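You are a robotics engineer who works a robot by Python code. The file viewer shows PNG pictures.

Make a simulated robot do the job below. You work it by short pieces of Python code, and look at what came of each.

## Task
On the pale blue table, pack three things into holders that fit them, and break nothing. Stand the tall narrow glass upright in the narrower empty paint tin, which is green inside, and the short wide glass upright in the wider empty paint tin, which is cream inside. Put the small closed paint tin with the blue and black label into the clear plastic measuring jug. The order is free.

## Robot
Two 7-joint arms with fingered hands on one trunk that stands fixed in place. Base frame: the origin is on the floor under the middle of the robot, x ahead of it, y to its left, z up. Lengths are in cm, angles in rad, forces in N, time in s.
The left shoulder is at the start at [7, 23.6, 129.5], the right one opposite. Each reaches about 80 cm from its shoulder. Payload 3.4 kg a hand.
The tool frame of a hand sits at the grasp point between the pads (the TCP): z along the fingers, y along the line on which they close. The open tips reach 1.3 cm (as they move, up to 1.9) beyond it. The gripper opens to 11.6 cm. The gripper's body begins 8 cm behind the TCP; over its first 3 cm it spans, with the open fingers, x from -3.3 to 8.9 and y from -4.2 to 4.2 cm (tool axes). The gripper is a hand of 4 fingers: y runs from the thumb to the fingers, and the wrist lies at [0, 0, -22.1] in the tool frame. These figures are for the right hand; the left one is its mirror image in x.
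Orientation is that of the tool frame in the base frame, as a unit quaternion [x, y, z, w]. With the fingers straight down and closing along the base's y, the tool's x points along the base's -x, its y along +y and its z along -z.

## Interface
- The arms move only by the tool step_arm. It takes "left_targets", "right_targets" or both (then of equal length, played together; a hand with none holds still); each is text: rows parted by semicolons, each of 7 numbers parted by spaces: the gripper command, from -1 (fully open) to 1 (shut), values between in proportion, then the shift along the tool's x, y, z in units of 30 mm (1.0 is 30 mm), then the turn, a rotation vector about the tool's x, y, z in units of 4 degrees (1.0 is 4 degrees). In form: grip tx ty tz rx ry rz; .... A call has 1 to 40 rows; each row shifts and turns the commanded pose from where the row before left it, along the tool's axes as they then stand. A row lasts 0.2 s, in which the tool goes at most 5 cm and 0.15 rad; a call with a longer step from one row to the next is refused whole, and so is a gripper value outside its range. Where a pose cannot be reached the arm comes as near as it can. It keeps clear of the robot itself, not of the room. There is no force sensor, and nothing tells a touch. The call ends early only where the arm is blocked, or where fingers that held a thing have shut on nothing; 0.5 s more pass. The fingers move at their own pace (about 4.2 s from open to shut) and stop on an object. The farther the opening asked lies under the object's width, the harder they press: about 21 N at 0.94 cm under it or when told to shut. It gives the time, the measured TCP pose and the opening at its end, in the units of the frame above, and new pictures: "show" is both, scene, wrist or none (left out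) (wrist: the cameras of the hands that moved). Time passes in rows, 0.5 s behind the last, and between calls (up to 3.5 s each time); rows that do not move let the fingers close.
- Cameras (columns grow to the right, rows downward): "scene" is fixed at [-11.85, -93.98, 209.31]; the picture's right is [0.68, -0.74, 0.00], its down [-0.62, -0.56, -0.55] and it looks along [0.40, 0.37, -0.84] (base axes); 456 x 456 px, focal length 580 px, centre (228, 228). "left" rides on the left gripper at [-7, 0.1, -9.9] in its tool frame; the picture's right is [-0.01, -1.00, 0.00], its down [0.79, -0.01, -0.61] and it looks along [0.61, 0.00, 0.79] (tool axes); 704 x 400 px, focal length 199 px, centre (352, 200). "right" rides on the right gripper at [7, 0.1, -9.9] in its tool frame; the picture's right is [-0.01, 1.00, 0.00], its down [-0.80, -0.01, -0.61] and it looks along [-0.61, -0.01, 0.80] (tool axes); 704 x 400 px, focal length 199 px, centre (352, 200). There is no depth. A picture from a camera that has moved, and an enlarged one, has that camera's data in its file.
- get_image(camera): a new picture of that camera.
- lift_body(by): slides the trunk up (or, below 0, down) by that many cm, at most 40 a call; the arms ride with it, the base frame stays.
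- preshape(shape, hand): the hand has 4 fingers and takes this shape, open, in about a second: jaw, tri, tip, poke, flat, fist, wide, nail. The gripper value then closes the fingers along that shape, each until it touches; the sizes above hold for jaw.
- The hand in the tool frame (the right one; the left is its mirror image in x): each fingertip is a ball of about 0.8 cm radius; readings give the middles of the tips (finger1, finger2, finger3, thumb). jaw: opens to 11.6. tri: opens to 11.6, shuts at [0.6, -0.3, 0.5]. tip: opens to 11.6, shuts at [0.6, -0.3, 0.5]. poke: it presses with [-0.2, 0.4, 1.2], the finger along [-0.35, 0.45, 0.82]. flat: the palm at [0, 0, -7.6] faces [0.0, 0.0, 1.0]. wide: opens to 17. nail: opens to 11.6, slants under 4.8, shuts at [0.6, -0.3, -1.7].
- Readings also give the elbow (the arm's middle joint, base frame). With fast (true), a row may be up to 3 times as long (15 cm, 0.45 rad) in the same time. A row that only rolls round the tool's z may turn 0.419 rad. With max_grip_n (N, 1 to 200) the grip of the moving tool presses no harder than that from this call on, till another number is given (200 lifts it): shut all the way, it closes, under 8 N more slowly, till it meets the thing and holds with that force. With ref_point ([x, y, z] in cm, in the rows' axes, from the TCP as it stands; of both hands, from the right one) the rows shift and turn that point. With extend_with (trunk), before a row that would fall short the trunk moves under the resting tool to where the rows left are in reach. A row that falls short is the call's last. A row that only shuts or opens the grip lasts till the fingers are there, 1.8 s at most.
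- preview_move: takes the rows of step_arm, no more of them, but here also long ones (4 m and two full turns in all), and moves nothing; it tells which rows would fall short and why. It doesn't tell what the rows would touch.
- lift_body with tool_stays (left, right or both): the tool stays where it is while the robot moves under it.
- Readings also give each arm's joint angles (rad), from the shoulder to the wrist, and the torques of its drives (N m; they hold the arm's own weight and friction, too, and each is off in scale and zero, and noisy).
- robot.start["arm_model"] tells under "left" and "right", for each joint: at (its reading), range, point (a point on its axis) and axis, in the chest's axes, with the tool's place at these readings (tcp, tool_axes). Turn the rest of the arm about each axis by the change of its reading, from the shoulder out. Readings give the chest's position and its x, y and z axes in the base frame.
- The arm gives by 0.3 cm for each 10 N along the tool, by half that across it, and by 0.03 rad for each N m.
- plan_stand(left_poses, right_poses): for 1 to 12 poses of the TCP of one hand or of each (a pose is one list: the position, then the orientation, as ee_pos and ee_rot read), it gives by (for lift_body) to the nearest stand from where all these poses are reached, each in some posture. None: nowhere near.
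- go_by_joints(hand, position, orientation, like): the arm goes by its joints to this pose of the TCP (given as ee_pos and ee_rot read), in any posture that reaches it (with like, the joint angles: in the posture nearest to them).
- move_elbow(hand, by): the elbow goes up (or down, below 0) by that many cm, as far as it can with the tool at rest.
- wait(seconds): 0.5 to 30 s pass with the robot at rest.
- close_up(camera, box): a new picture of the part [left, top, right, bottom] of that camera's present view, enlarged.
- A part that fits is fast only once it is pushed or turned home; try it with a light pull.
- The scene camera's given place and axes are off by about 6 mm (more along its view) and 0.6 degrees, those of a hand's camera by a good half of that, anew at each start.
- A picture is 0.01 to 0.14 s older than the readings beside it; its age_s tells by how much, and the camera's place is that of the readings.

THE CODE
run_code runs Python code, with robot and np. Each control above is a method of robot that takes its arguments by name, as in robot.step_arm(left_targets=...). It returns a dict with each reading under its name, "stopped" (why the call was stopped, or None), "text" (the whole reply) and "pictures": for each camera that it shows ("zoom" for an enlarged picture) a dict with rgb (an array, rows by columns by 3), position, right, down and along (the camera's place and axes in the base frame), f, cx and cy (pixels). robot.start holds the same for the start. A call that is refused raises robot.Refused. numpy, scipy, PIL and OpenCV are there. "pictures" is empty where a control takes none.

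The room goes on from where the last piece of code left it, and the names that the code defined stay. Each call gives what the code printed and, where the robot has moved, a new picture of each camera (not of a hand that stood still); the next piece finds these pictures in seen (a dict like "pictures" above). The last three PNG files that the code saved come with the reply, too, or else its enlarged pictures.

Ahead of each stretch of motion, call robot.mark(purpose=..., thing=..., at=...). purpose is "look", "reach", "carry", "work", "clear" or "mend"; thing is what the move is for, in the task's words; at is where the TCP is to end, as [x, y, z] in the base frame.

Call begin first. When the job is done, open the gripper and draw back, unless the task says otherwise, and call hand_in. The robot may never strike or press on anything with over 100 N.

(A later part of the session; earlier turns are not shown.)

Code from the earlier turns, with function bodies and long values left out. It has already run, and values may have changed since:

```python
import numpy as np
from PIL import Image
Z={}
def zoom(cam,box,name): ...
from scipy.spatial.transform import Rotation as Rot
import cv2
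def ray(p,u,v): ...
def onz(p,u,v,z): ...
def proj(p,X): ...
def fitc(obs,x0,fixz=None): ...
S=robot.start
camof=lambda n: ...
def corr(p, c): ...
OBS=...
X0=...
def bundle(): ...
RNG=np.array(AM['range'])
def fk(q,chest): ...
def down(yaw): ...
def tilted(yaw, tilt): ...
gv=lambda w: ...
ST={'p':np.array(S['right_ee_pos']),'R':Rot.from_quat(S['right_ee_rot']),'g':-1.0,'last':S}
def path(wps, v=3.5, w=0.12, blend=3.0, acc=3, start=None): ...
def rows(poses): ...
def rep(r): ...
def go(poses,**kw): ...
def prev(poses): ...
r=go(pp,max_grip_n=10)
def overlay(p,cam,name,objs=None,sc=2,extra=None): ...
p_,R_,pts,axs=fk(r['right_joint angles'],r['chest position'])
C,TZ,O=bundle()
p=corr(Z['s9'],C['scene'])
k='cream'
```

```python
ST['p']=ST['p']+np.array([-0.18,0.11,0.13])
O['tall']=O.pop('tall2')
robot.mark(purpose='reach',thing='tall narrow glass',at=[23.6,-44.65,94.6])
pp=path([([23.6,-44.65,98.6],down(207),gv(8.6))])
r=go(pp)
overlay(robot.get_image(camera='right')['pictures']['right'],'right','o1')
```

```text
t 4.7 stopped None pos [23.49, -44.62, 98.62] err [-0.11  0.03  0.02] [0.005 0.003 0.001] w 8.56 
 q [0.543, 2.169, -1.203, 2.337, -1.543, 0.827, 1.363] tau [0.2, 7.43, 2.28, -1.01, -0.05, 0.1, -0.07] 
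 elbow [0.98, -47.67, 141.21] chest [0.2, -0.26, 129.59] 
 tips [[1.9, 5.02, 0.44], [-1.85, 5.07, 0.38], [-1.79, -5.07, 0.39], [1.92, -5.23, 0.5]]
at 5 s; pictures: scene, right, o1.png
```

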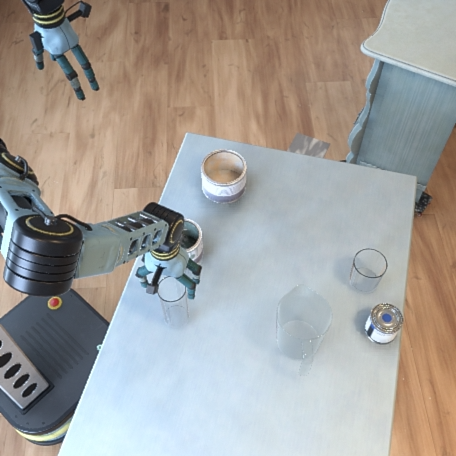

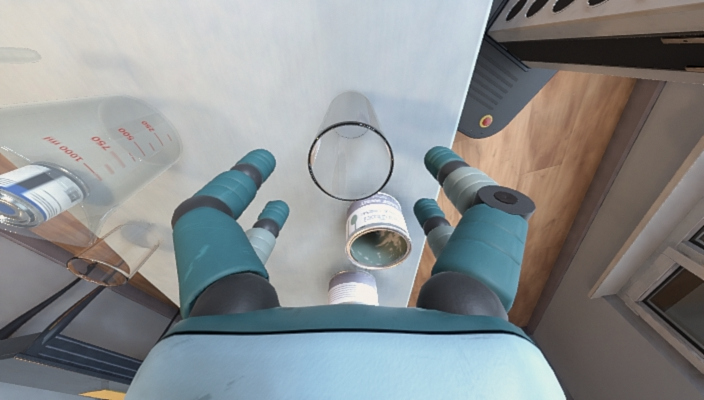

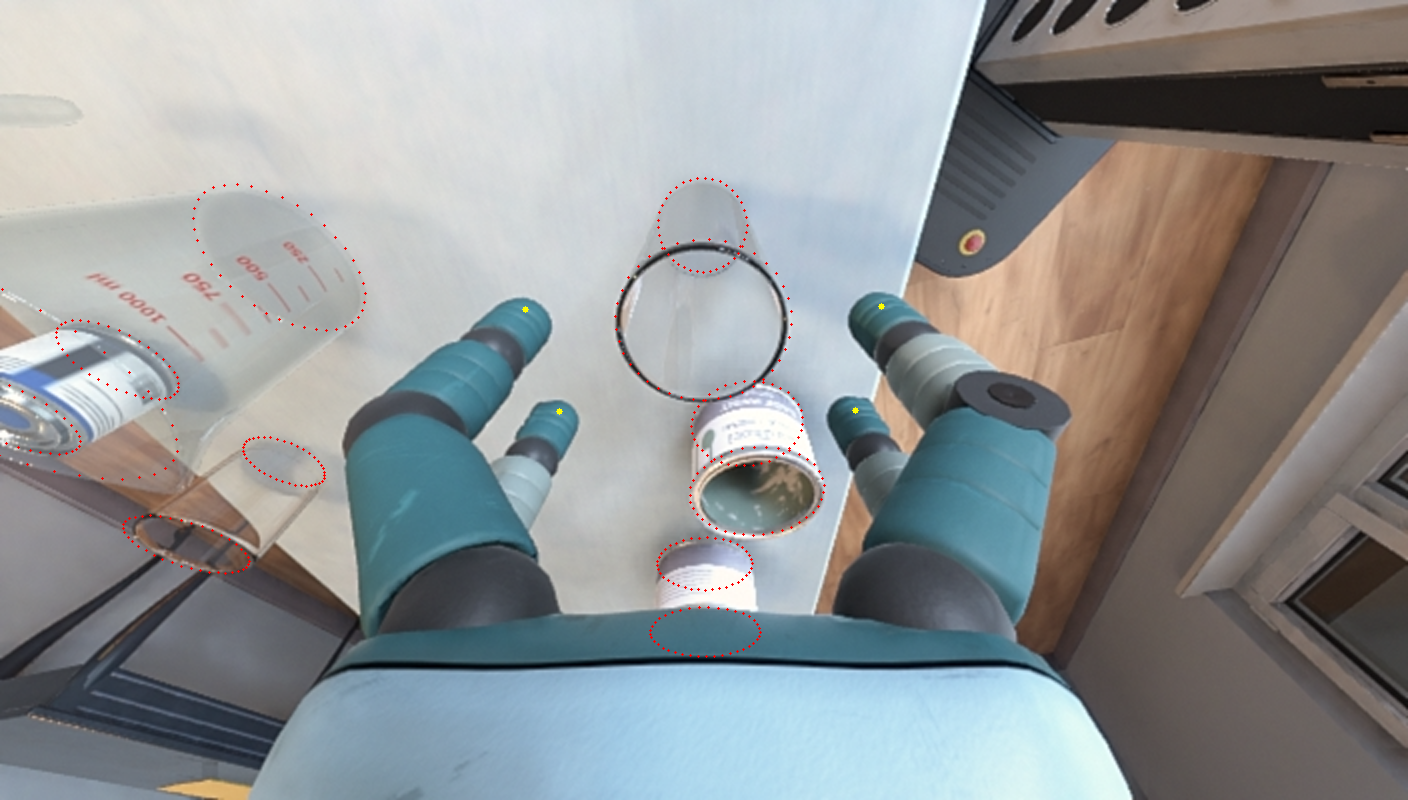

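```python
zoom('right',[55,205,175,300],'r7')
zoom('right',[295,80,425,280],'r8')
pp=path([([23.65,-44.62,93.8],down(207),gv(7.2))],v=2.0)
pp+=[(pp[-1][0],pp[-1][1],1.0)]*2
r=go(pp,max_grip_n=10)
zoom('left',[480,90,680,230],'l5')
```

```text
r7 (400, 704, 3) {'position': array([ 17.42, -47.89, 108.64]), 'right': array([-0.448 ,  0.894 ,  0.0064]), 'down': array([0.7113, 0.3521, 0.6083]), 'along': array([ 0.5416,  0.2771, -0.7937]), 'f': 838.4, 'cx': 1349.9, 'cy': -21.1, 'age_s': 0.042}
r8 (400, 704, 3) {'position': array([ 17.42, -47.89, 108.64]), 'right': array([-0.448 ,  0.894 ,  0.0064]), 'down': array([0.7113, 0.3521, 0.6083]), 'along': array([ 0.5416,  0.2771, -0.7937]), 'f': 398.3, 'cx': 336.0, 'cy': 240.0, 'age_s': 0.042}
t 8.1 stopped None pos [23.74, -44.48, 93.72] err [ 0.09  0.14 -0.08] [0.008 0.002 0.003] w 4.91 
 q [0.466, 2.021, -1.257, 2.262, -1.709, 0.75, 1.473] tau [0.57, 8.33, 2.73, -0.66, -0.07, 0.15, -0.12] 
 elbow [3.63, -49.3, 138.2] chest [0.21, -0.29, 129.59] 
 tips [[1.92, 3.39, 0.31], [-1.9, 2.94, 0.46], [-1.91, -3.04, 0.35], [1.9, -3.41, 0.37]]
l5 (400, 704, 3) {'position': array([ 41.35,  -6.49, 136.  ]), 'right': array([ 1.180e-02, -9.999e-01, -8.000e-04]), 'down': array([-0.7936, -0.01  ,  0.6083]), 'along': array([-0.6083, -0.0065, -0.7936]), 'f': 568.9, 'cx': -299.4, 'cy': 314.3, 'age_s': 0.046}
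at 8 s; pictures: scene, right, r7.png, r8.png, l5.png
```

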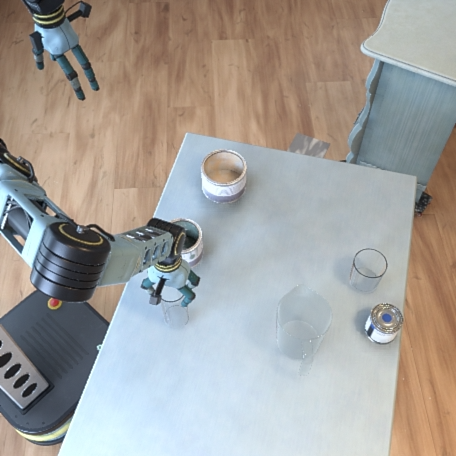

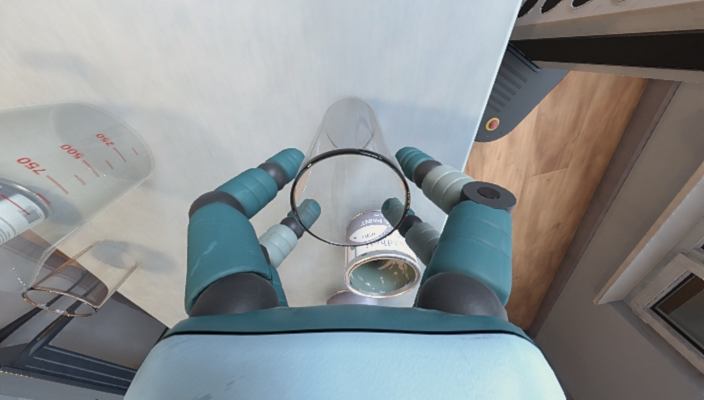

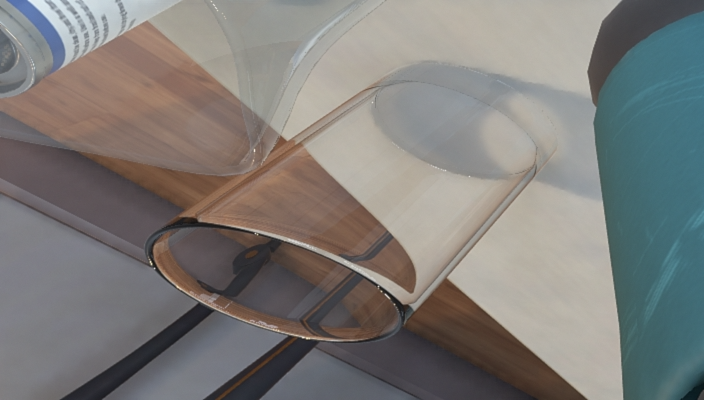

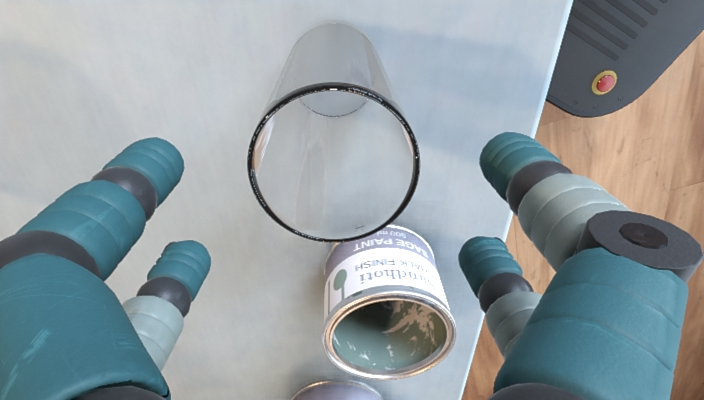

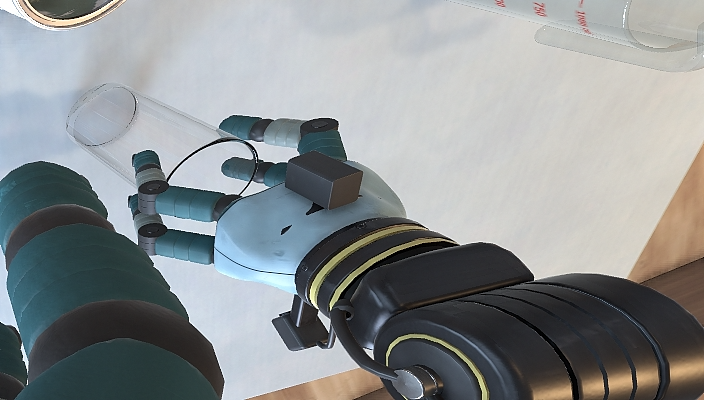

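```python
Rg=down(255);tg=np.array([*O['green'][:2],0])-Rg.apply([0.3,0,0])
robot.mark(purpose='carry',thing='tall narrow glass',at=[tg[0],tg[1],94.1])
p0=ST['p'].copy()
pp=path([([p0[0],p0[1],105.0],down(212),1.0),([tg[0],tg[1],104.5],Rg,1.0)],v=3.0,blend=3.5)
for p_,R_,g in pp: print(p_.round(1),'bottom',(p_[2]-12.9).round(1),'gap',(np.hypot(*(p_[:2]-O['green'][:2]))-8.2).round(1))
prev(pp)
r=go(pp)
zoom('left',[425,0,600,120],'l6')
zoom('right',[280,60,420,260],'r9')
```

```text
[ 23.6 -44.6  94.6] bottom 81.7 gap 9.7
[ 23.6 -44.6  96.1] bottom 83.2 gap 9.7
[ 23.6 -44.6  98.3] bottom 85.4 gap 9.7
[ 23.6 -44.6 101.3] bottom 88.4 gap 9.7
[ 24.1 -44.3 103.7] bottom 90.8 gap 9.1
[ 25.5 -43.1 104.8] bottom 91.9 gap 7.3
[ 27.6 -41.3 104.9] bottom 92.0 gap 4.5
[ 29.8 -39.5 104.8] bottom 91.9 gap 1.7
[ 32.  -37.6 104.7] bottom 91.8 gap -1.2
[ 34.2 -35.7 104.6] bottom 91.7 gap -4.1
[ 35.9 -34.3 104.6] bottom 91.7 gap -6.3
[ 37.  -33.4 104.5] bottom 91.6 gap -7.7
[ 37.5 -33.  104.5] bottom 91.6 gap -7.9
13 every row is in reach
right fingertips at the last pose, as now bent (base frame): [[33.7, -33.9, 104.1], [35.2, -30.3, 104.1], [40.8, -31.8, 104.1], [40.3, -35.6, 104.1]]
t 11.3 stopped None pos [37.55, -32.99, 104.47] err [ 0.02 -0.04 -0.03] [0.    0.003 0.001] w 4.87 
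 q [0.508, 1.388, -0.545, 2.187, -1.719, 1.642, 0.963] tau [5.57, 6.55, 5.16, 0.68, -0.1, 0.2, -0.1] 
 elbow [12.31, -50.24, 124.97] chest [0.26, -0.18, 129.4] 
 tips [[1.92, 3.39, 0.31], [-1.9, 2.89, 0.5], [-1.96, -2.88, 0.4], [1.9, -3.41, 0.37]]
l6 (400, 704, 3) {'position': array([ 41.35,  -6.51, 136.01]), 'right': array([ 1.190e-02, -9.999e-01, -9.000e-04]), 'down': array([-0.7938, -0.0101,  0.6081]), 'along': array([-0.6081, -0.0065, -0.7938]), 'f': 663.8, 'cx': -183.0, 'cy': 666.7, 'age_s': 0.034}
r9 (400, 704, 3) {'position': array([ 35.64, -39.9 , 114.32]), 'right': array([-0.9644,  0.2644,  0.0047]), 'down': array([0.2135, 0.7678, 0.6041]), 'along': array([ 0.1561,  0.5836, -0.7969]), 'f': 398.3, 'cx': 356.0, 'cy': 280.0, 'age_s': 0.033}
at 11 s; pictures: scene, right, l6.png, r9.png
```

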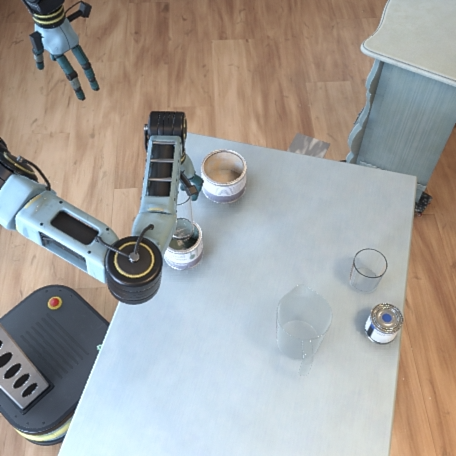

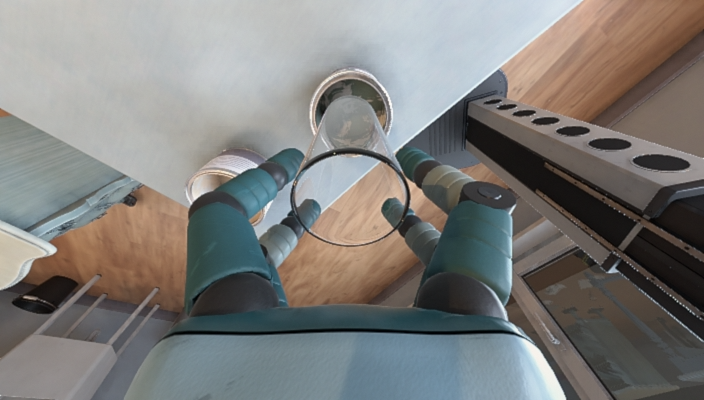

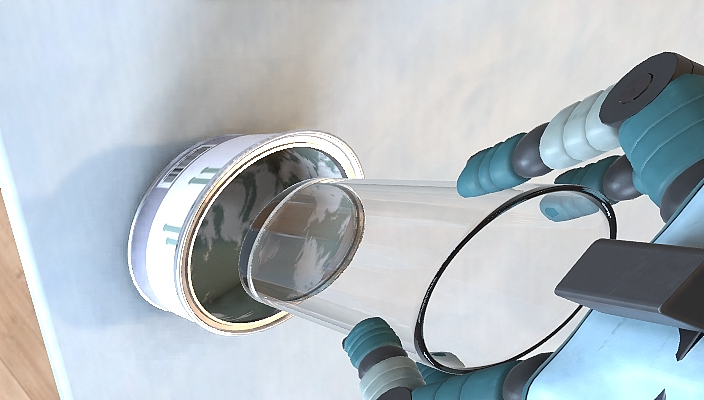

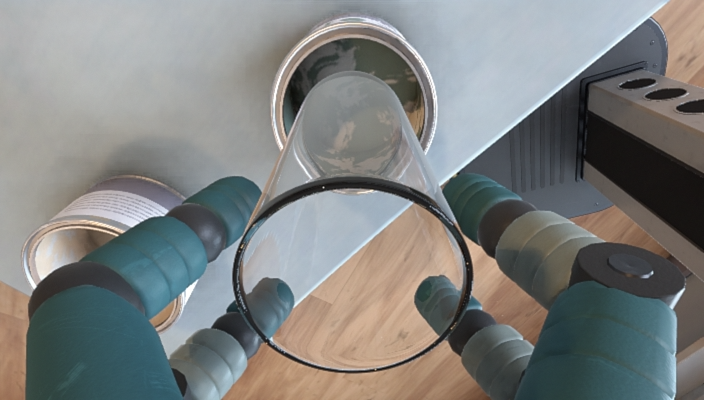

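```python
g=O['green']
held={'green':g,'glass':[g[0],g[1],95.6+10.7,3.22,2.97,TZ+10.7],'cream':O['cream']}
overlay(Z['l6'],'left','o1',held);overlay(Z['r9'],'right','o2',held)
def tri(obs):
    A=np.zeros((3,3));b=np.zeros(3)
    for n,(u,v) in obs:
        o,d=ray(corr(Z[n],C[camof(n)]),u,v);d/=np.linalg.norm(d);M=np.eye(3)-np.outer(d,d);A+=M;b+=M@o
    return np.linalg.solve(A,b)
READ={'r9':r,'l6':r}
```

```text
at 11 s; pictures: o1.png, o2.png
```

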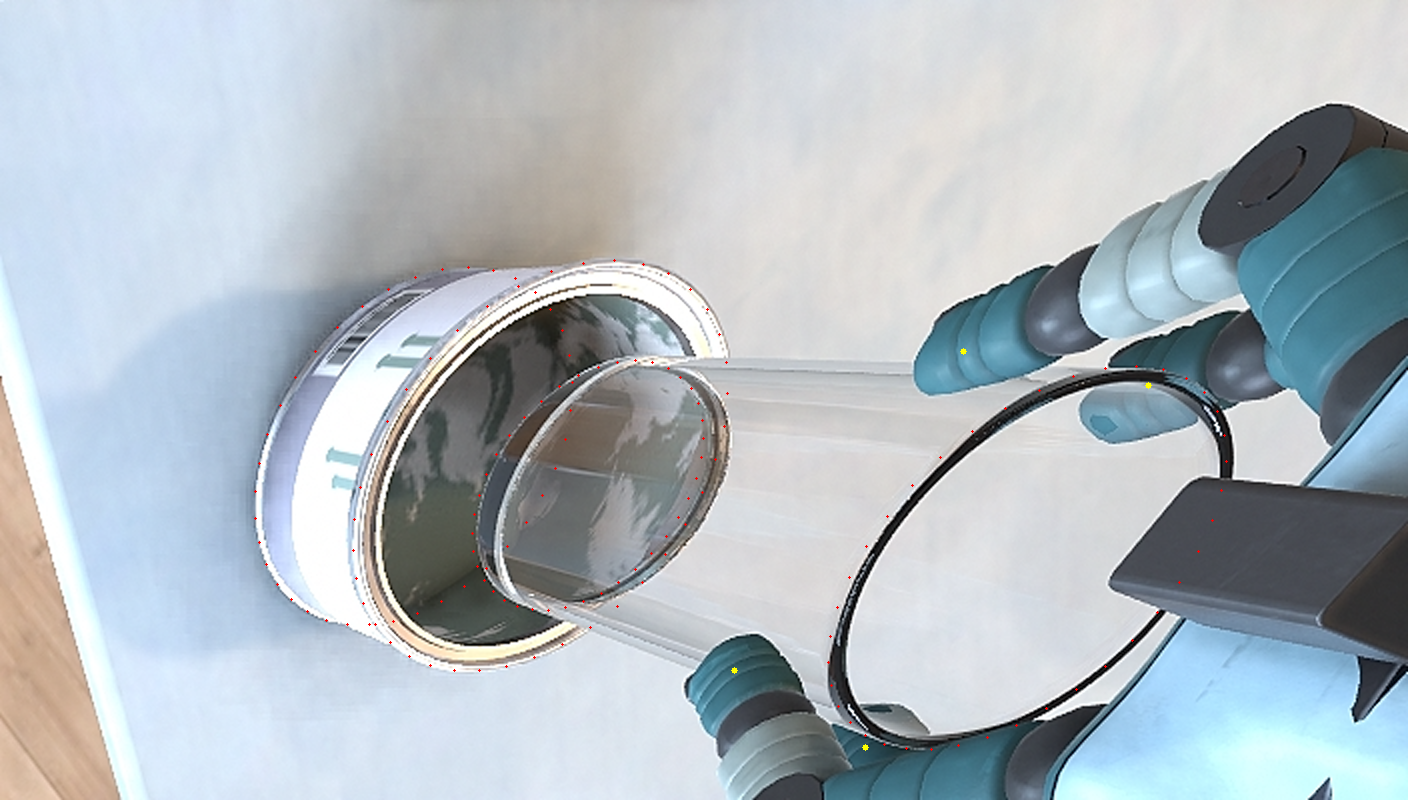

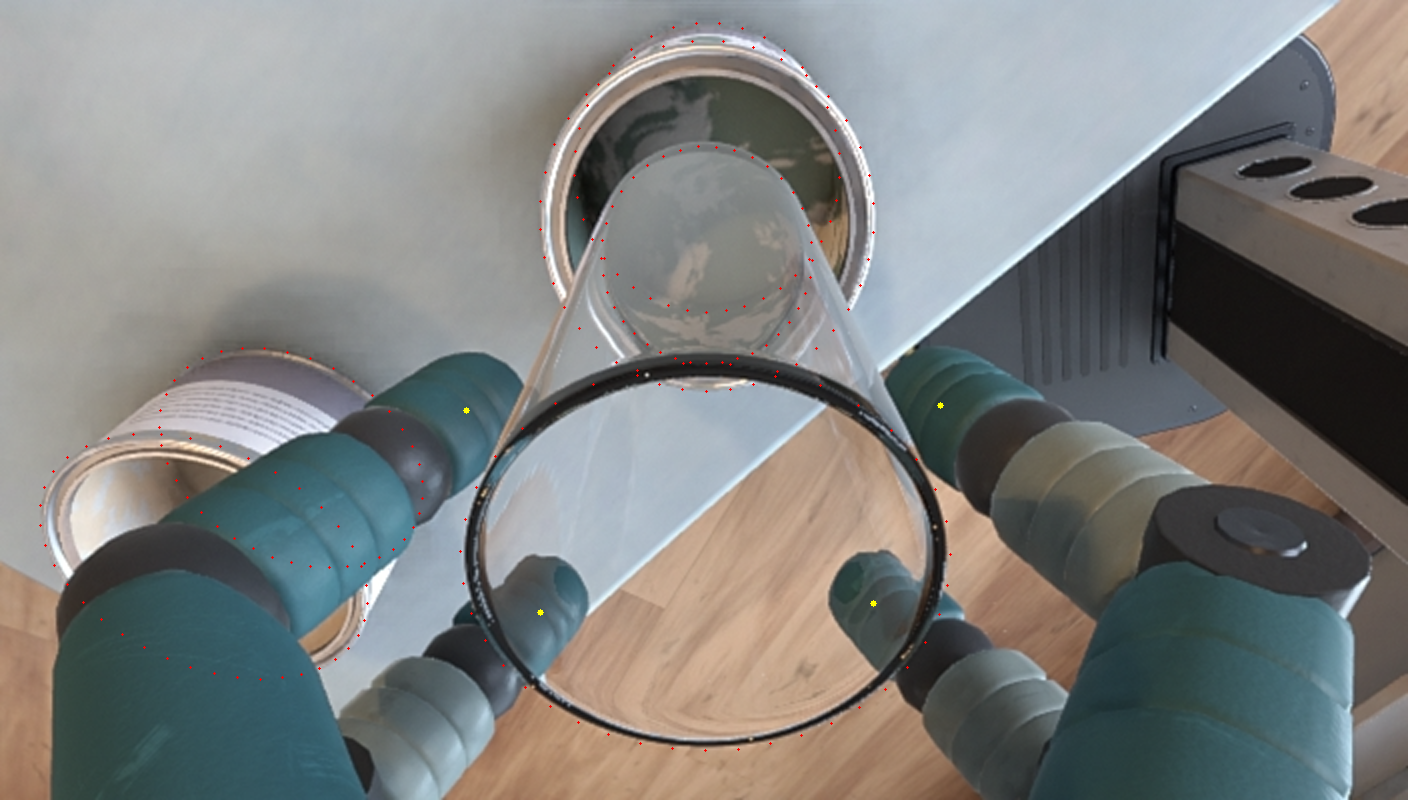

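```python
p0=ST['p'].copy()
zs=[104.0,103.0,101.5,99.8,98.2,96.8,95.7,95.0,94.55,94.25,94.05,93.9]
pp=[(np.array([p0[0],p0[1],z]),Rg,1.0) for z in zs]
r=go(pp)
zoom('left',[425,0,600,120],'l7')
zoom('right',[280,60,420,260],'r10')
```

```text
t 14.1 stopped None pos [37.5, -32.91, 94.01] err [-0.03  0.04  0.11] [0.    0.    0.001] w 4.9 
 q [0.356, 1.29, -0.688, 2.077, -1.96, 1.435, 0.937] tau [2.84, 6.94, 3.04, 1.65, 0.04, 0.07, -0.06] 
 elbow [12.49, -49.49, 121.44] chest [0.24, -0.19, 129.57] 
 tips [[1.85, 3.28, 0.42], [-1.88, 2.85, 0.35], [-1.97, -3.03, 0.35], [1.9, -3.41, 0.37]]
l7 (400, 704, 3) {'position': array([ 41.32,  -6.46, 136.01]), 'right': array([ 1.180e-02, -9.999e-01, -5.000e-04]), 'down': array([-0.7938, -0.0098,  0.6081]), 'along': array([-0.6081, -0.0068, -0.7938]), 'f': 663.8, 'cx': -183.0, 'cy': 666.7, 'age_s': 0.023}
r10 (400, 704, 3) {'position': array([ 35.6 , -39.7 , 104.02]), 'right': array([-0.9638,  0.2664,  0.0026]), 'down': array([0.2137, 0.7672, 0.6048]), 'along': array([ 0.1592,  0.5835, -0.7964]), 'f': 398.3, 'cx': 356.0, 'cy': 280.0, 'age_s': 0.023}
at 14 s; pictures: scene, right, l7.png, r10.png
```

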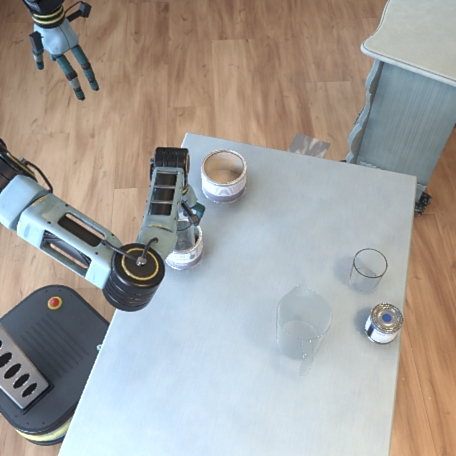

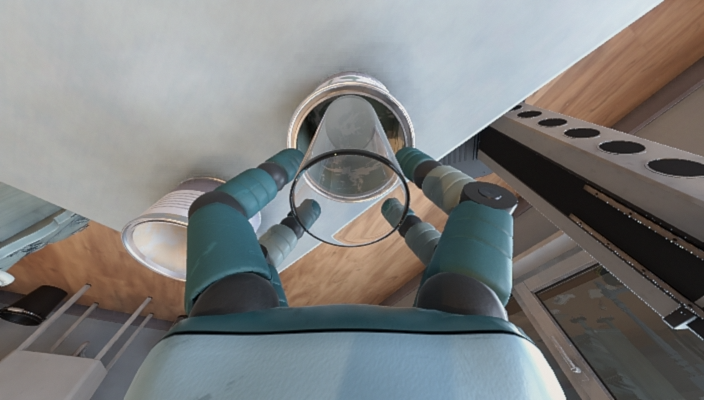

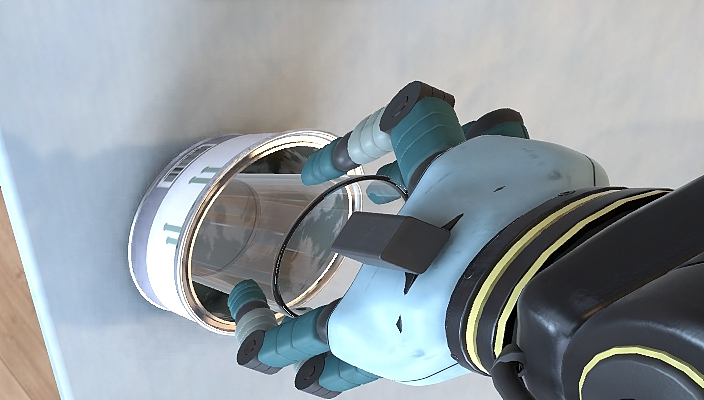

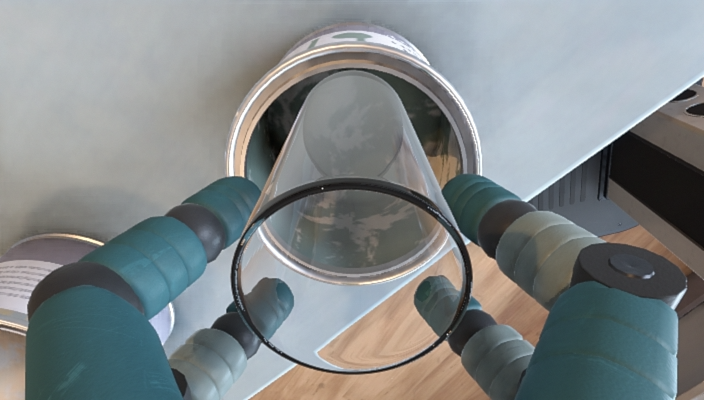

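```python
READ['r10']=READ['l7']=r
def tool(rd,X): return Rot.from_quat(rd['right_ee_rot']).inv().apply(np.array(X)-np.array(rd['right_ee_pos']))
def toolray(n,u,v,x,rd=None):
    p=dict(Z[n]);q=Z['r10'];rd=READ['r10']
    for k in('position','right','down','along'):p[k]=q[k]
    o,d=ray(corr(p,C['right']),u,v);o2=tool(rd,o);d2=tool(rd,o+d)-o2
    return (o2+d2*(x-o2[0])/d2[0]).round(2)
print('hub closed',toolray('r10',631,266,3.25),'hub w8.6',toolray('r8',644,235,3.25))
print('disc edge',toolray('r10',686,288,3.15),toolray('r10',577,262,3.15))
print('dip',toolray('r10',510,232,1.9),toolray('r10',197,232,1.9),'w8.6',toolray('r8',537,188,1.9))
print('tip',toolray('r10',470,200,1.9),toolray('r10',235,202,1.9),toolray('r10',436,297,-1.9),toolray('r10',272,299,-1.9))
print('tip8.6',toolray('r8',507,158,1.9),toolray('r8',158,163,1.9),toolray('r8',483,258,-1.9),toolray('r8',187,262,-1.9))
def toolray2(n,u,v,ax,val):
    rd=READ[n];o,d=ray(corr(Z[n],C[camof(n)]),u,v);o2=tool(rd,o);d2=tool(rd,o+d)-o2
    return (o2+d2*(val-o2[ax])/d2[ax]).round(2)
print('hubs from left',toolray2('l7',401,103,0,-3.2),toolray2('l7',249,347,0,-3.2),toolray2('l6',638,87,0,-3.2))
print('box',toolray2('l7',345,232,1,0),toolray2('l7',435,252,1,0))
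OBS['wide']['top'].append(('r7',[(145,248),(195,221),(300,242),(380,283),(408,318),(350,343),(250,326),(175,288)]))
OBS['wide']['bot'].append(('r7',[(430,61),(490,73),(540,106),(557,140),(395,71)]))
OBS['small']['top'].append(('r6',[(147,238),(178,220),(235,233),(264,265),(235,286),(180,271)]))
OBS['small']['bot'].append(('r6',[(255,170),(298,186),(318,215)]))
OBS['jug']['top'].append(('r6',[(92,195),(115,171),(125,247),(225,299),(300,314)]))
OBS['jug']['bot'].append(('r6',[(380,55),(430,75),(350,62)]))
OBS['green']['top'].append(('r10',[(354,43),(226,165),(483,165),(354,285)]))
OBS['green']['top'].append(('r9',[(354,22),(271,108),(438,108)]))
OBS['cream']['top'].append(('r9',[(22,255),(70,219),(185,305)]))
OBS['tall2']['top'].append(('r8',[(333,82),(247,163),(420,162),(334,242)]))
C,TZ,O=bundle()
```

```text
hub closed [ 3.25  4.42 -5.18] hub w8.6 [ 3.25  4.78 -5.43]
disc edge [ 3.15  5.03 -5.63] [ 3.15  3.73 -4.91]
dip [ 1.9   3.9  -1.75] [ 1.9  -3.87 -1.54] w8.6 [ 1.9   5.11 -1.58]
tip [1.9  3.34 0.07] [ 1.9  -3.33  0.15] [-1.9   2.84  0.42] [-1.9  -2.85  0.42]
tip8.6 [1.9  4.97 0.15] [ 1.9  -4.95  0.14] [-1.9   5.12  0.32] [-1.9  -5.08  0.3 ]
hubs from left [-3.2  -5.01 -4.75] [-3.2   4.86 -4.75] [-3.2  -4.83 -4.65]
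box [-5.56  0.   -9.98] [ -4.29   0.   -13.45]
cams [[ 0.01  -0.839  0.996 -0.003 -0.001  0.002]
 [ 0.133  0.254 -0.291  0.009 -0.006  0.007]
 [ 0.107  0.024  0.414 -0.002 -0.003  0.   ]] table 80.94 0.22 rms 1.82 18.9
green [ 37.37 -33.25  89.02   5.12   5.12] [0.05 0.07 0.2  0.02 0.03]
tall [ 20.11 -48.54  95.8    3.2    2.93] [0.06 0.06 0.19 0.02 0.04]
cream [ 60.15 -26.39  89.14   6.12   6.04] [0.12 0.11 0.23 0.03 0.06]
wide [ 61.5  -72.02  90.09   4.     3.41] [0.14 0.12 0.22 0.03 0.06]
small [ 53.63 -82.59  87.63   3.8    3.75] [0.15 0.13 0.24 0.04 0.06]
jug [ 38.55 -69.71  95.35   5.96   4.97] [0.1  0.08 0.2  0.03 0.05]
tall2 [ 23.51 -44.68  95.67   3.23   2.96] [0.06 0.07 0.18 0.03 0.05]
at 14 s; pictures: none, as the robot has not moved
```

```python
O['tall']=np.array([O['green'][0],O['green'][1],96.0,3.23,2.96]);O.pop('tall2',None)
def ik(q,p,R,chest,it=30,pull=None):
    q=np.array(q,float)
    for _ in range(it):
        t,Rt,pts,axs=fk(q,chest)
        e=np.concatenate([(p-t)/100,Rot.from_matrix(R.as_matrix()@Rt.T).as_rotvec()])
        if np.linalg.norm(e)<1e-5:break
        J=np.concatenate([np.cross(axs,(t-pts)/100),axs],1).T
        dq=J.T@np.linalg.solve(J@J.T+1e-5*np.eye(6),e)
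        dq*=min(1,0.2/np.abs(dq).max());q=np.clip(q+dq,RNG[:,0]+.02,RNG[:,1]-.02)
    return q,np.linalg.norm(e[:3])*100
ch=r['chest position']
def follow(q,poses,chest):
    out=[]
    for p_,R_,g in poses:
        q,e=ik(q,p_,R_,chest);out.append((q,e))
    return out
tests=[(S['right_joint angles'],(np.array([32.2,-46.85,115.3]),down(180),-1),[([20.1,-48.6,104],down(198),-1),([20.1,-48.6,99.6],down(200),-1)],[0.578, 2.311, -1.33, 2.299, -1.412, 0.754, 1.22]),
([0.466,2.021,-1.257,2.262,-1.709,0.75,1.473],(np.array([23.65,-44.6,93.8]),down(207),1),[([23.65,-44.6,105],down(212),1),([37.5,-33,104.5],down(255),1)],[0.508,1.388,-0.545,2.187,-1.719,1.642,0.963]),
([0.508,1.388,-0.545,2.187,-1.719,1.642,0.963],(np.array([37.5,-33,104.5]),down(255),1),[([37.5,-33,94],down(255),1)],r['right_joint angles'])]
for q,st,w_,obs in tests:
    o=follow(q,path(w_,start=st),ch);print(o[-1][0].round(2),obs,fk(o[-1][0],ch)[2][3].round(1))
zoom('scene',[90,100,250,310],'s10')
_,_,pts,axs=fk(r['right_joint angles'],ch)
overlay(Z['s10'],'scene','o1',{},extra=np.array([pts[5]+axs[5]*s for s in(-5,-4,0,4,5)]+[pts[3]+axs[3]*s for s in(-5,-4,0,4,5)]))
```

```text
[ 0.6   2.29 -1.34  2.28 -1.42  0.77  1.23] [0.578, 2.311, -1.33, 2.299, -1.412, 0.754, 1.22] [ -1.4 -45.9 143.2]
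[ 0.48  1.37 -0.52  2.17 -1.73  1.65  0.95] [0.508, 1.388, -0.545, 2.187, -1.719, 1.642, 0.963] [ 12.3 -50.1 124.8]
[ 0.36  1.29 -0.69  2.06 -1.96  1.43  0.93] [0.356, 1.29, -0.688, 2.077, -1.96, 1.435, 0.937] [ 12.4 -49.3 121.6]
s10 (456, 456, 3) {'position': array([-11.85, -93.98, 209.31]), 'right': array([ 0.6754, -0.7374,  0.    ]), 'down': array([-0.6163, -0.5645, -0.5491]), 'along': array([ 0.4049,  0.3708, -0.8358]), 'f': 1260.2, 'cx': 353.9, 'cy': 277.9, 'age_s': 0.036}
at 14 s; pictures: s10.png, o1.png
```

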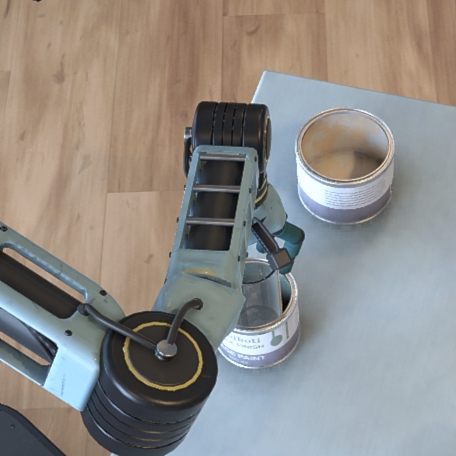

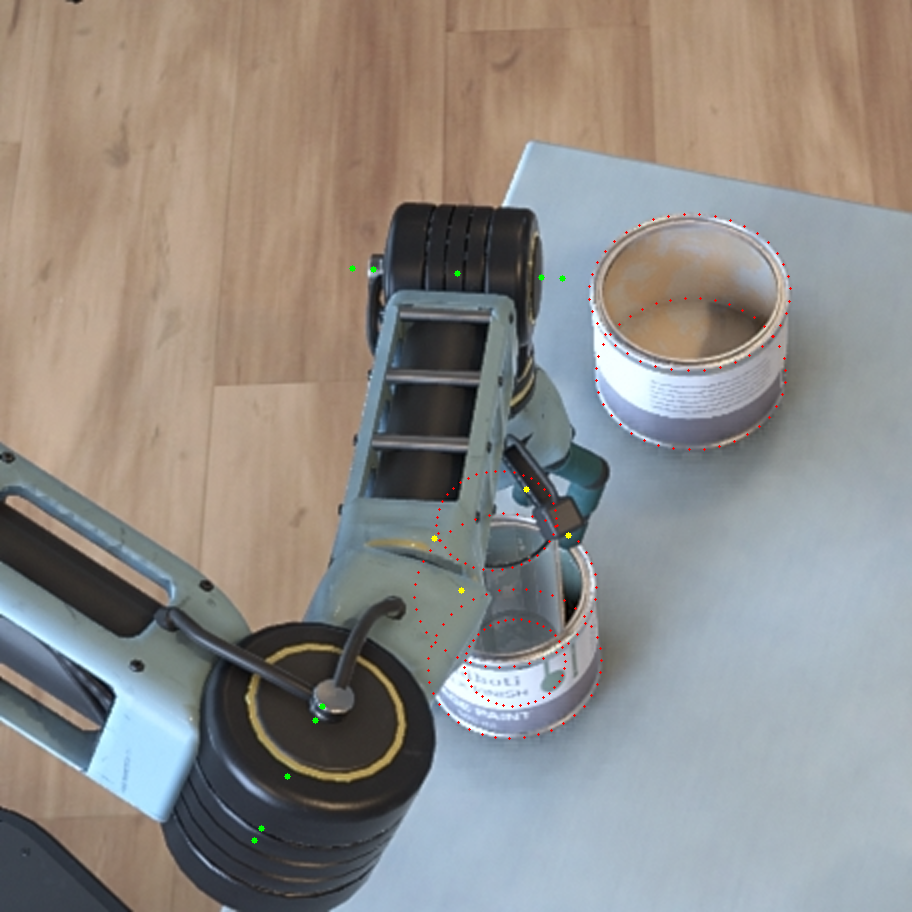

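```python
p=corr(Z['s6'],C['scene']);SP=onz(p,200,40,95.3);HD=onz(p,228,385,93.5);print('spout',SP.round(1),'handle',HD.round(1))
def spheres(q,chest,g=-1):
    t,Rt,pts,axs=fk(q,chest);L=[]
    for s in np.linspace(0.3,1,6):L.append((pts[1]+(pts[3]-pts[1])*s,5.5,'upper'))
    L.append((pts[3],7,'elbow'))
    for s in np.linspace(0,1,10):L.append((pts[4]+(pts[5]-pts[4])*s,4.7,'fore'))
    L.append((pts[5],5,'wrist'))
    for z in np.linspace(-20,-11,5):L.append((t+Rt@[0,0,z],4.6,'hand'))
    L+=[(t+Rt@[-4.8,0,-11.5],2.5,'box'),(t+Rt@[7,0,-10.5],2.8,'cam')]
    y=(1-g)/2*5.8+0.8
    for sx in(-1.9,1.9):
        for sy in(-1,1):L+=[(t+Rt@[sx,sy*5.3,-4.8],1.5,'knuckle'),(t+Rt@[sx,sy*max(y,4),0.5],1.0,'tip')]
    return L
def cyl_d(c,o,z0=None):
    z0=TZ if z0 is None else z0
    rad=np.interp(c[2],[z0,o[2]],[o[4],o[3]]);a=np.hypot(c[0]-o[0],c[1]-o[1])-rad;b=c[2]-o[2]
    return np.hypot(max(a,0),max(b,0))+min(max(a,b),0)
def obst(skip=()):
    B={k:o for k,o in O.items() if k not in skip}
    j=O['jug'];u=(SP[:2]-j[:2]);u/=np.linalg.norm(u)
    if 'jug' not in skip:
        B['spout']=[*(SP[:2]-u*2),j[2],2,0.1];B['handle']=[*HD[:2],94.5,1.8,1.8]
    return B
def clear(q,chest,g,skip=()):
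    out={};B=obst(skip)
    for c,rad,nm in spheres(q,chest,g):
        for k,o in B.items():
            d=cyl_d(c,o)-rad
            if d<out.get(k,(99,))[0]:out[k]=(round(float(d),1),nm)
        d=c[2]-rad-TZ
        if d<out.get('table',(99,))[0]:out['table']=(round(float(d),1),nm)
    return out
def sim(q,poses,chest,skip=(),verb=True):
    o=follow(q,poses,chest);best={};dq=0;qp=np.array(q)
    for (qq,e),ps_ in zip(o,poses):
        for k,v in clear(qq,chest,ps_[2],skip).items():
            if v[0]<best.get(k,(99,))[0]:best[k]=v
        dq=max(dq,np.abs(qq-qp).max());qp=qq
    if verb:print(len(poses),'rows; maxerr %.2f maxdq %.2f'%(max(e for _,e in o),dq),'q',o[-1][0].round(2),'elbow',fk(o[-1][0],chest)[2][3].round(1),{k:v for k,v in best.items() if v[0]<9})
    return o[-1][0]
q=r['right_joint angles'];ch0=np.array(ch)
W=O['wide'];Rw=tilted(-32,58);gw=np.array([W[0],W[1],87.0])-Rw.apply([0,0,0.3])
pre=gw-Rw.apply([0,0,8])
p0=ST['p'].copy()
A=path([(p0+[0,0,7.5],down(257),gv(9)),(pre+[0,0,15],Rw,-1)],start=(p0,Rg,gv(8)))
q1=sim(q,A,ch0)
ch1=ch0-[0,0,15];print(clear(q1,ch1,-1))
q2=sim(q1,path([(gw,Rw,-1)],start=(pre,Rw,-1)),ch1,skip=['wide'])
for sd,yaw in (((57,-47),0),((56,-48),-5),((55,-50),-10),((54,-52),-15)):
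    print(sd,yaw)
    Rs=tilted(yaw,58);gs=np.array([*sd,87.0])
    q3=sim(q2,path([(gw+[0,0,3],Rw,0),(gs+[0,0,3],Rs,0),(gs,Rs,0)],start=(gw,Rw,0)),ch1,skip=['wide'])
    gt=np.array([*sd,89.7]);Rt=down(yaw)
    q4=sim(q3,path([(gt,Rt,-.7)],start=(gs,Rs,-.7)),ch1,skip=['wide'])
    cr=O['cream']
    q5=sim(q4,path([(gt+[0,0,11],Rt,0),([cr[0],cr[1],100.7],down(5),0),([cr[0],cr[1],90],down(5),0)],start=(gt,Rt,0)),ch1,skip=['wide','cream'])
```

```text
spout [ 43.6 -64.8  95.3] handle [ 31.  -76.8  93.5]
19 rows; maxerr 0.00 maxdq 0.13 q [ 0.45  1.45 -0.69  1.33 -2.42  0.46 -0.62] elbow [ 11.2 -50.5 126. ] {'green': (4.2, 'tip'), 'tall': (0.8, 'tip'), 'jug': (7.5, 'tip'), 'spout': (7.0, 'tip')}
{'green': (19.5, 'wrist'), 'tall': (18.1, 'wrist'), 'cream': (27.8, 'knuckle'), 'wide': (4.4, 'tip'), 'small': (4.8, 'tip'), 'jug': (0.9, 'hand'), 'spout': (-0.1, 'hand'), 'handle': (14.8, 'hand'), 'table': (7.6, 'tip')}
6 rows; maxerr 0.00 maxdq 0.18 q [ 0.84  1.02 -0.75  0.66 -2.1   0.38 -1.36] elbow [ 20.3 -45.8 105.4] {'small': (1.8, 'tip'), 'jug': (0.6, 'wrist'), 'spout': (-0.2, 'hand'), 'table': (3.3, 'tip')}
(57, -47) 0
12 rows; maxerr 0.00 maxdq 0.20 q [ 0.32  1.47 -0.74  1.72 -2.58  0.26 -0.62] elbow [ 10.5 -50.6 110.9] {'green': (7.2, 'hand'), 'tall': (5.9, 'wrist'), 'small': (3.8, 'knuckle'), 'jug': (1.2, 'hand'), 'spout': (0.3, 'hand'), 'table': (3.2, 'tip')}
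12 rows; maxerr 0.00 maxdq 0.20 q [ 1.23  0.8  -0.92  0.81 -2.02  1.69 -1.66] elbow [ 27.1 -41.6 109.4] {'green': (7.6, 'hand'), 'tall': (6.1, 'wrist'), 'cream': (7.8, 'tip'), 'table': (3.3, 'tip')}
16 rows; maxerr 0.00 maxdq 0.08 q [ 1.23  0.51 -0.97  1.01 -2.06  1.76 -1.29] elbow [ 31.2 -34.8 107.8] {'tall': (5.2, 'elbow'), 'table': (7.6, 'tip')}
(56, -48) -5
12 rows; maxerr 0.00 maxdq 0.20 q [ 0.28  1.51 -0.73  1.77 -2.82  0.33 -0.32] elbow [ 10.1 -50.8 111.7] {'green': (6.8, 'hand'), 'tall': (5.3, 'wrist'), 'small': (3.8, 'knuckle'), 'jug': (1.2, 'hand'), 'spout': (0.3, 'hand'), 'table': (3.2, 'tip')}
12 rows; maxerr 0.00 maxdq 0.24 q [ 1.18  0.84 -0.85  0.86 -2.05  1.71 -1.58] elbow [ 26.2 -42.4 108.8] {'green': (7.1, 'hand'), 'tall': (5.5, 'wrist'), 'table': (3.3, 'tip')}
16 rows; maxerr 0.00 maxdq 0.08 q [ 1.21  0.5  -0.92  1.01 -2.1   1.78 -1.3 ] elbow [ 31.2 -34.6 107.4] {'tall': (4.8, 'elbow'), 'table': (7.6, 'tip')}
(55, -50) -10
12 rows; maxerr 0.69 maxdq 0.20 q [ 0.21  1.55 -0.69  1.79 -2.84  0.39 -0.14] elbow [  9.7 -50.9 112.6] {'green': (7.1, 'hand'), 'tall': (5.6, 'wrist'), 'small': (3.8, 'knuckle'), 'jug': (1.1, 'wrist'), 'spout': (0.3, 'hand'), 'table': (2.4, 'tip')}
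12 rows; maxerr 0.00 maxdq 0.26 q [ 1.14  0.86 -0.76  0.86 -2.1   1.73 -1.55] elbow [ 25.6 -42.9 108.4] {'green': (7.6, 'hand'), 'tall': (5.9, 'wrist'), 'table': (3.3, 'tip')}
17 rows; maxerr 0.04 maxdq 0.08 q [ 1.2   0.49 -0.9   1.01 -2.12  1.78 -1.31] elbow [ 31.2 -34.4 107.2] {'tall': (4.6, 'elbow'), 'table': (7.6, 'tip')}
(54, -52) -15
11 rows; maxerr 1.36 maxdq 0.22 q [ 0.39  1.58 -0.9   1.8  -2.84  0.45 -0.01] elbow [  9.4 -50.9 113.4] {'green': (7.4, 'hand'), 'tall': (6.0, 'wrist'), 'small': (3.8, 'knuckle'), 'jug': (1.2, 'hand'), 'spout': (0.3, 'hand'), 'table': (1.7, 'tip')}
12 rows; maxerr 0.29 maxdq 0.27 q [ 1.16  0.91 -0.81  0.85 -2.04  1.71 -1.5 ] elbow [ 24.8 -43.8 109. ] {'green': (8.0, 'hand'), 'tall': (6.3, 'wrist'), 'table': (2.9, 'tip')}
17 rows; maxerr 0.00 maxdq 0.09 q [ 1.21  0.49 -0.92  1.01 -2.1   1.78 -1.3 ] elbow [ 31.2 -34.5 107.3] {'tall': (4.8, 'elbow'), 'table': (7.6, 'tip')}
at 14 s; pictures: none, as the robot has not moved
```

```python
def plan_w(dz,tilt,yg,sd,ys,yt=None):
    print('---',dz,tilt,yg,sd,ys)
    Rw=tilted(yg,tilt);gw=np.array([W[0],W[1],87.0])-Rw.apply([0,0,0.3]);pre=gw-Rw.apply([0,0,8])
    A=path([(p0+[0,0,8.5],down(257),gv(9)),(pre+[0,0,dz],Rw,gv(11))],start=(p0,Rg,gv(8)))
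    q1=sim(q,A,ch0);ch1=ch0-[0,0,dz]
    q2=sim(q1,path([(gw,Rw,gv(11))],start=(pre,Rw,gv(11))),ch1,skip=['wide'])
    Rs=tilted(ys,tilt);gs=np.array([*sd,87.0])
    q3=sim(q2,path([(gw+[0,0,3],Rw,0),(gs+[0,0,3],Rs,0),(gs,Rs,0)],start=(gw,Rw,0)),ch1,skip=['wide'])
    gt=np.array([*sd,89.7]);Rt=down(ys)
    q4=sim(q3,path([(gt,Rt,-.7)],start=(gs,Rs,-.7)),ch1,skip=['wide'])
    q5=sim(q4,path([(gt+[0,0,11],Rt,0),([cr[0],cr[1],100.7],down(5),0),([cr[0],cr[1],90],down(5),0)],start=(gt,Rt,0)),ch1,skip=['wide','cream'])
    return q5,ch1
plan_w(15,55,-54,(57,-47),0)
plan_w(15,58,-56,(57,-47),-5)
plan_w(18,52,-53,(57,-47),0)
q5,ch1=plan_w(16,56,-54,(57,-47),0)
T=O['small']
def plan_t(q5,ch1,dz,tilt,yg,zc=84.8):
    print('--- tin',dz,tilt,yg)
    Rw=tilted(yg,tilt);gw=np.array([T[0],T[1],zc])-Rw.apply([0,0,0.3]);pre=gw-Rw.apply([0,0,7])+[0,0,2]
    c=np.array([cr[0],cr[1],90]);
    A=path([(c+[0,0,6],down(5),gv(10)),(pre+[0,0,dz],Rw,gv(11))],start=(c,down(5),gv(9)))
    q1=sim(q5,A,ch1,skip=['wide','cream']);ch2=ch1-[0,0,dz]
    q2=sim(q1,path([(gw,Rw,gv(11))],v=1.5,start=(pre,Rw,gv(11))),ch2,skip=['wide','small'])
    wr=gw-Rw.apply([0,0,22.14]);print('wrist',wr.round(1),np.linalg.norm(wr-fk(q2,ch2)[2][1]).round(2))
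    return q2,ch2,gw,Rw
for a in ((18,65,-72),(18,70,-76),(20,70,-78),(18,75,-78),(18,60,-66)):plan_t(q5,ch1,*a)
```

```text
--- 15 55 -54 (57, -47) 0
17 rows; maxerr 0.00 maxdq 0.13 q [ 0.75  1.19 -0.77  1.27 -2.71  1.   -0.36] elbow [ 16.7 -48.2 122.2] {'green': (4.2, 'tip'), 'tall': (0.8, 'tip')}
6 rows; maxerr 0.00 maxdq 0.18 q [ 0.99  0.86 -0.81  0.56 -2.75  0.67 -0.62] elbow [ 24.3 -43.  105.7] {'small': (2.1, 'tip'), 'jug': (5.3, 'knuckle'), 'spout': (5.3, 'knuckle'), 'table': (3.4, 'tip')}
13 rows; maxerr 0.00 maxdq 0.22 q [ 0.48  1.48 -0.87  1.71 -2.37  0.31 -0.81] elbow [ 10.9 -50.6 111.2] {'green': (7.8, 'hand'), 'tall': (6.2, 'wrist'), 'small': (4.5, 'tip'), 'jug': (6.9, 'hand'), 'spout': (6.0, 'hand'), 'table': (3.2, 'tip')}
11 rows; maxerr 0.00 maxdq 0.21 q [ 1.25  0.81 -0.96  0.81 -1.99  1.68 -1.66] elbow [ 27.1 -41.8 109.7] {'green': (8.1, 'hand'), 'tall': (6.5, 'wrist'), 'cream': (7.8, 'tip'), 'table': (3.3, 'tip')}
16 rows; maxerr 0.00 maxdq 0.07 q [ 1.25  0.52 -1.01  1.01 -2.02  1.74 -1.28] elbow [ 31.2 -35.  108.2] {'tall': (5.6, 'elbow'), 'table': (7.6, 'tip')}
--- 15 58 -56 (57, -47) -5
17 rows; maxerr 0.00 maxdq 0.12 q [ 0.75  1.18 -0.81  1.29 -2.81  1.02 -0.25] elbow [ 16.9 -48.  121.9] {'green': (4.2, 'tip'), 'tall': (0.8, 'tip'), 'spout': (8.8, 'tip')}
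6 rows; maxerr 0.01 maxdq 0.18 q [ 0.99  0.87 -0.88  0.59 -2.84  0.67 -0.46] elbow [ 24.2 -43.  105.4] {'small': (2.2, 'tip'), 'jug': (5.6, 'knuckle'), 'spout': (5.4, 'knuckle'), 'table': (3.3, 'tip')}
13 rows; maxerr 0.00 maxdq 0.22 q [ 0.5   1.47 -0.93  1.76 -2.79  0.37 -0.35] elbow [ 10.9 -50.6 111.1] {'green': (6.4, 'hand'), 'tall': (4.3, 'wrist'), 'cream': (8.7, 'knuckle'), 'small': (4.5, 'tip'), 'jug': (7.2, 'hand'), 'spout': (6.3, 'hand'), 'table': (3.2, 'tip')}
12 rows; maxerr 0.00 maxdq 0.23 q [ 1.27  0.82 -1.01  0.81 -1.95  1.67 -1.56] elbow [ 27.  -41.9 110. ] {'green': (6.7, 'hand'), 'tall': (4.6, 'wrist'), 'cream': (8.0, 'tip'), 'table': (3.3, 'tip')}
16 rows; maxerr 0.00 maxdq 0.07 q [ 1.27  0.53 -1.06  1.01 -1.98  1.72 -1.27] elbow [ 31.2 -35.3 108.6] {'tall': (6.0, 'elbow'), 'table': (7.6, 'tip')}
--- 18 52 -53 (57, -47) 0
17 rows; maxerr 0.00 maxdq 0.13 q [ 0.82  1.21 -0.72  1.27 -2.6   1.07 -0.51] elbow [ 16.9 -48.4 123.2] {'green': (4.3, 'tip'), 'tall': (0.8, 'tip')}
6 rows; maxerr 0.00 maxdq 0.16 q [ 1.03  0.9  -0.76  0.62 -2.66  0.77 -0.77] elbow [ 24.  -43.8 103.9] {'tall': (8.9, 'elbow'), 'small': (2.1, 'tip'), 'jug': (5.2, 'knuckle'), 'spout': (5.3, 'knuckle'), 'table': (3.4, 'tip')}
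13 rows; maxerr 0.00 maxdq 0.22 q [ 0.5   1.51 -0.79  1.74 -2.11  0.43 -1.03] elbow [ 10.6 -50.7 109.3] {'green': (8.2, 'box'), 'tall': (6.7, 'wrist'), 'small': (4.4, 'tip'), 'jug': (6.9, 'hand'), 'spout': (6.1, 'hand'), 'table': (3.3, 'tip')}
11 rows; maxerr 0.00 maxdq 0.21 q [ 1.28  0.8  -0.88  0.82 -2.05  1.76 -1.67] elbow [ 27.3 -41.6 107.4] {'green': (8.3, 'box'), 'tall': (7.0, 'wrist'), 'cream': (7.8, 'tip'), 'table': (3.4, 'tip')}
16 rows; maxerr 0.06 maxdq 0.09 q [ 1.3   0.52 -0.99  1.02 -2.01  1.8  -1.28] elbow [ 31.5 -35.  106.4] {'tall': (3.8, 'elbow'), 'table': (7.6, 'tip')}
--- 16 56 -54 (57, -47) 0
17 rows; maxerr 0.00 maxdq 0.13 q [ 0.75  1.21 -0.77  1.3  -2.73  1.01 -0.34] elbow [ 16.4 -48.4 122.5] {'green': (4.2, 'tip'), 'tall': (0.8, 'tip')}
6 rows; maxerr 0.00 maxdq 0.17 q [ 0.98  0.89 -0.8   0.63 -2.77  0.7  -0.59] elbow [ 23.7 -43.6 104.7] {'small': (2.1, 'tip'), 'jug': (5.3, 'knuckle'), 'spout': (5.2, 'knuckle'), 'table': (3.4, 'tip')}
13 rows; maxerr 0.00 maxdq 0.21 q [ 0.48  1.5  -0.87  1.73 -2.4   0.3  -0.77] elbow [ 10.6 -50.7 110.7] {'green': (7.6, 'hand'), 'tall': (6.1, 'wrist'), 'small': (4.5, 'tip'), 'jug': (6.9, 'hand'), 'spout': (5.9, 'hand'), 'table': (3.2, 'tip')}
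12 rows; maxerr 0.00 maxdq 0.19 q [ 1.26  0.81 -0.95  0.82 -2.    1.7  -1.66] elbow [ 27.1 -41.8 109. ] {'green': (7.9, 'hand'), 'tall': (6.3, 'wrist'), 'cream': (7.8, 'tip'), 'table': (3.3, 'tip')}
16 rows; maxerr 0.00 maxdq 0.08 q [ 1.26  0.52 -0.99  1.02 -2.03  1.77 -1.28] elbow [ 31.3 -35.  107.5] {'tall': (4.9, 'elbow'), 'table': (7.6, 'tip')}
--- tin 18 65 -72
20 rows; maxerr 0.00 maxdq 0.12 q [ 1.15  1.29 -0.88  1.18 -2.79  1.24 -0.42] elbow [ 16.6 -49.3 111.3] {'tall': (5.2, 'elbow'), 'jug': (8.6, 'tip'), 'spout': (8.5, 'tip'), 'table': (8.4, 'tip')}
9 rows; maxerr 0.01 maxdq 0.10 q [ 1.28  1.08 -0.98  0.64 -2.84  0.9  -0.5 ] elbow [ 21.9 -46.5  92.8] {'green': (8.7, 'elbow'), 'jug': (-0.7, 'fore'), 'spout': (-1.5, 'fore'), 'table': (1.1, 'tip')}
wrist [ 47.3 -63.3  94.3] 56.59
--- tin 18 70 -76
20 rows; maxerr 0.29 maxdq 0.14 q [ 1.34  1.28 -1.21  1.17 -2.84  1.26 -0.23] elbow [ 17.3 -49.  112.2] {'tall': (5.2, 'elbow'), 'jug': (8.3, 'tip'), 'spout': (8.4, 'tip'), 'table': (8.4, 'tip')}
9 rows; maxerr 0.06 maxdq 0.10 q [ 1.38  1.06 -1.31  0.61 -2.84  0.91 -0.26] elbow [ 22.6 -46.1  93.4] {'green': (8.1, 'elbow'), 'jug': (0.6, 'knuckle'), 'spout': (0.1, 'fore'), 'table': (0.9, 'box')}
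wrist [ 48.5 -62.1  92.5] 56.74
--- tin 20 70 -78
20 rows; maxerr 0.21 maxdq 0.14 q [ 1.44  1.24 -1.27  1.12 -2.84  1.3  -0.26] elbow [ 18.5 -48.6 113. ] {'tall': (5.2, 'elbow'), 'table': (8.4, 'tip')}
9 rows; maxerr 0.02 maxdq 0.10 q [ 1.45  1.02 -1.32  0.55 -2.84  0.94 -0.3 ] elbow [ 23.6 -45.5  92.3] {'green': (6.7, 'elbow'), 'tall': (8.2, 'elbow'), 'jug': (0.8, 'knuckle'), 'spout': (0.7, 'fore'), 'table': (0.9, 'box')}
wrist [ 49.2 -62.   92.5] 57.09
--- tin 18 75 -78
21 rows; maxerr 0.68 maxdq 0.23 q [ 1.59  1.27 -1.64  1.17 -2.84  1.26 -0.04] elbow [ 17.8 -48.9 113.6] {'tall': (5.2, 'elbow'), 'jug': (8.0, 'tip'), 'spout': (8.0, 'tip'), 'table': (8.4, 'tip')}
9 rows; maxerr 0.07 maxdq 0.10 q [ 1.5   1.04 -1.69  0.6  -2.78  0.9  -0.04] elbow [ 23.2 -45.8  94.2] {'green': (7.7, 'elbow'), 'tall': (8.7, 'elbow'), 'jug': (0.8, 'knuckle'), 'spout': (1.2, 'fore'), 'table': (-0.2, 'box')}
wrist [ 49.1 -61.4  90.6] 56.82
--- tin 18 60 -66
20 rows; maxerr 0.00 maxdq 0.11 q [ 1.15  1.34 -0.83  1.17 -2.63  1.19 -0.6 ] elbow [ 15.3 -49.7 112. ] {'tall': (5.2, 'elbow'), 'jug': (8.8, 'tip'), 'spout': (8.7, 'tip'), 'table': (8.4, 'tip')}
9 rows; maxerr 0.00 maxdq 0.10 q [ 1.26  1.1  -0.85  0.64 -2.71  0.88 -0.75] elbow [ 21.2 -47.   93. ] {'jug': (-2.7, 'fore'), 'spout': (-3.7, 'fore'), 'table': (1.1, 'tip')}
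wrist [ 45.7 -64.8  96. ] 56.58
at 14 s; pictures: none, as the robot has not moved
```

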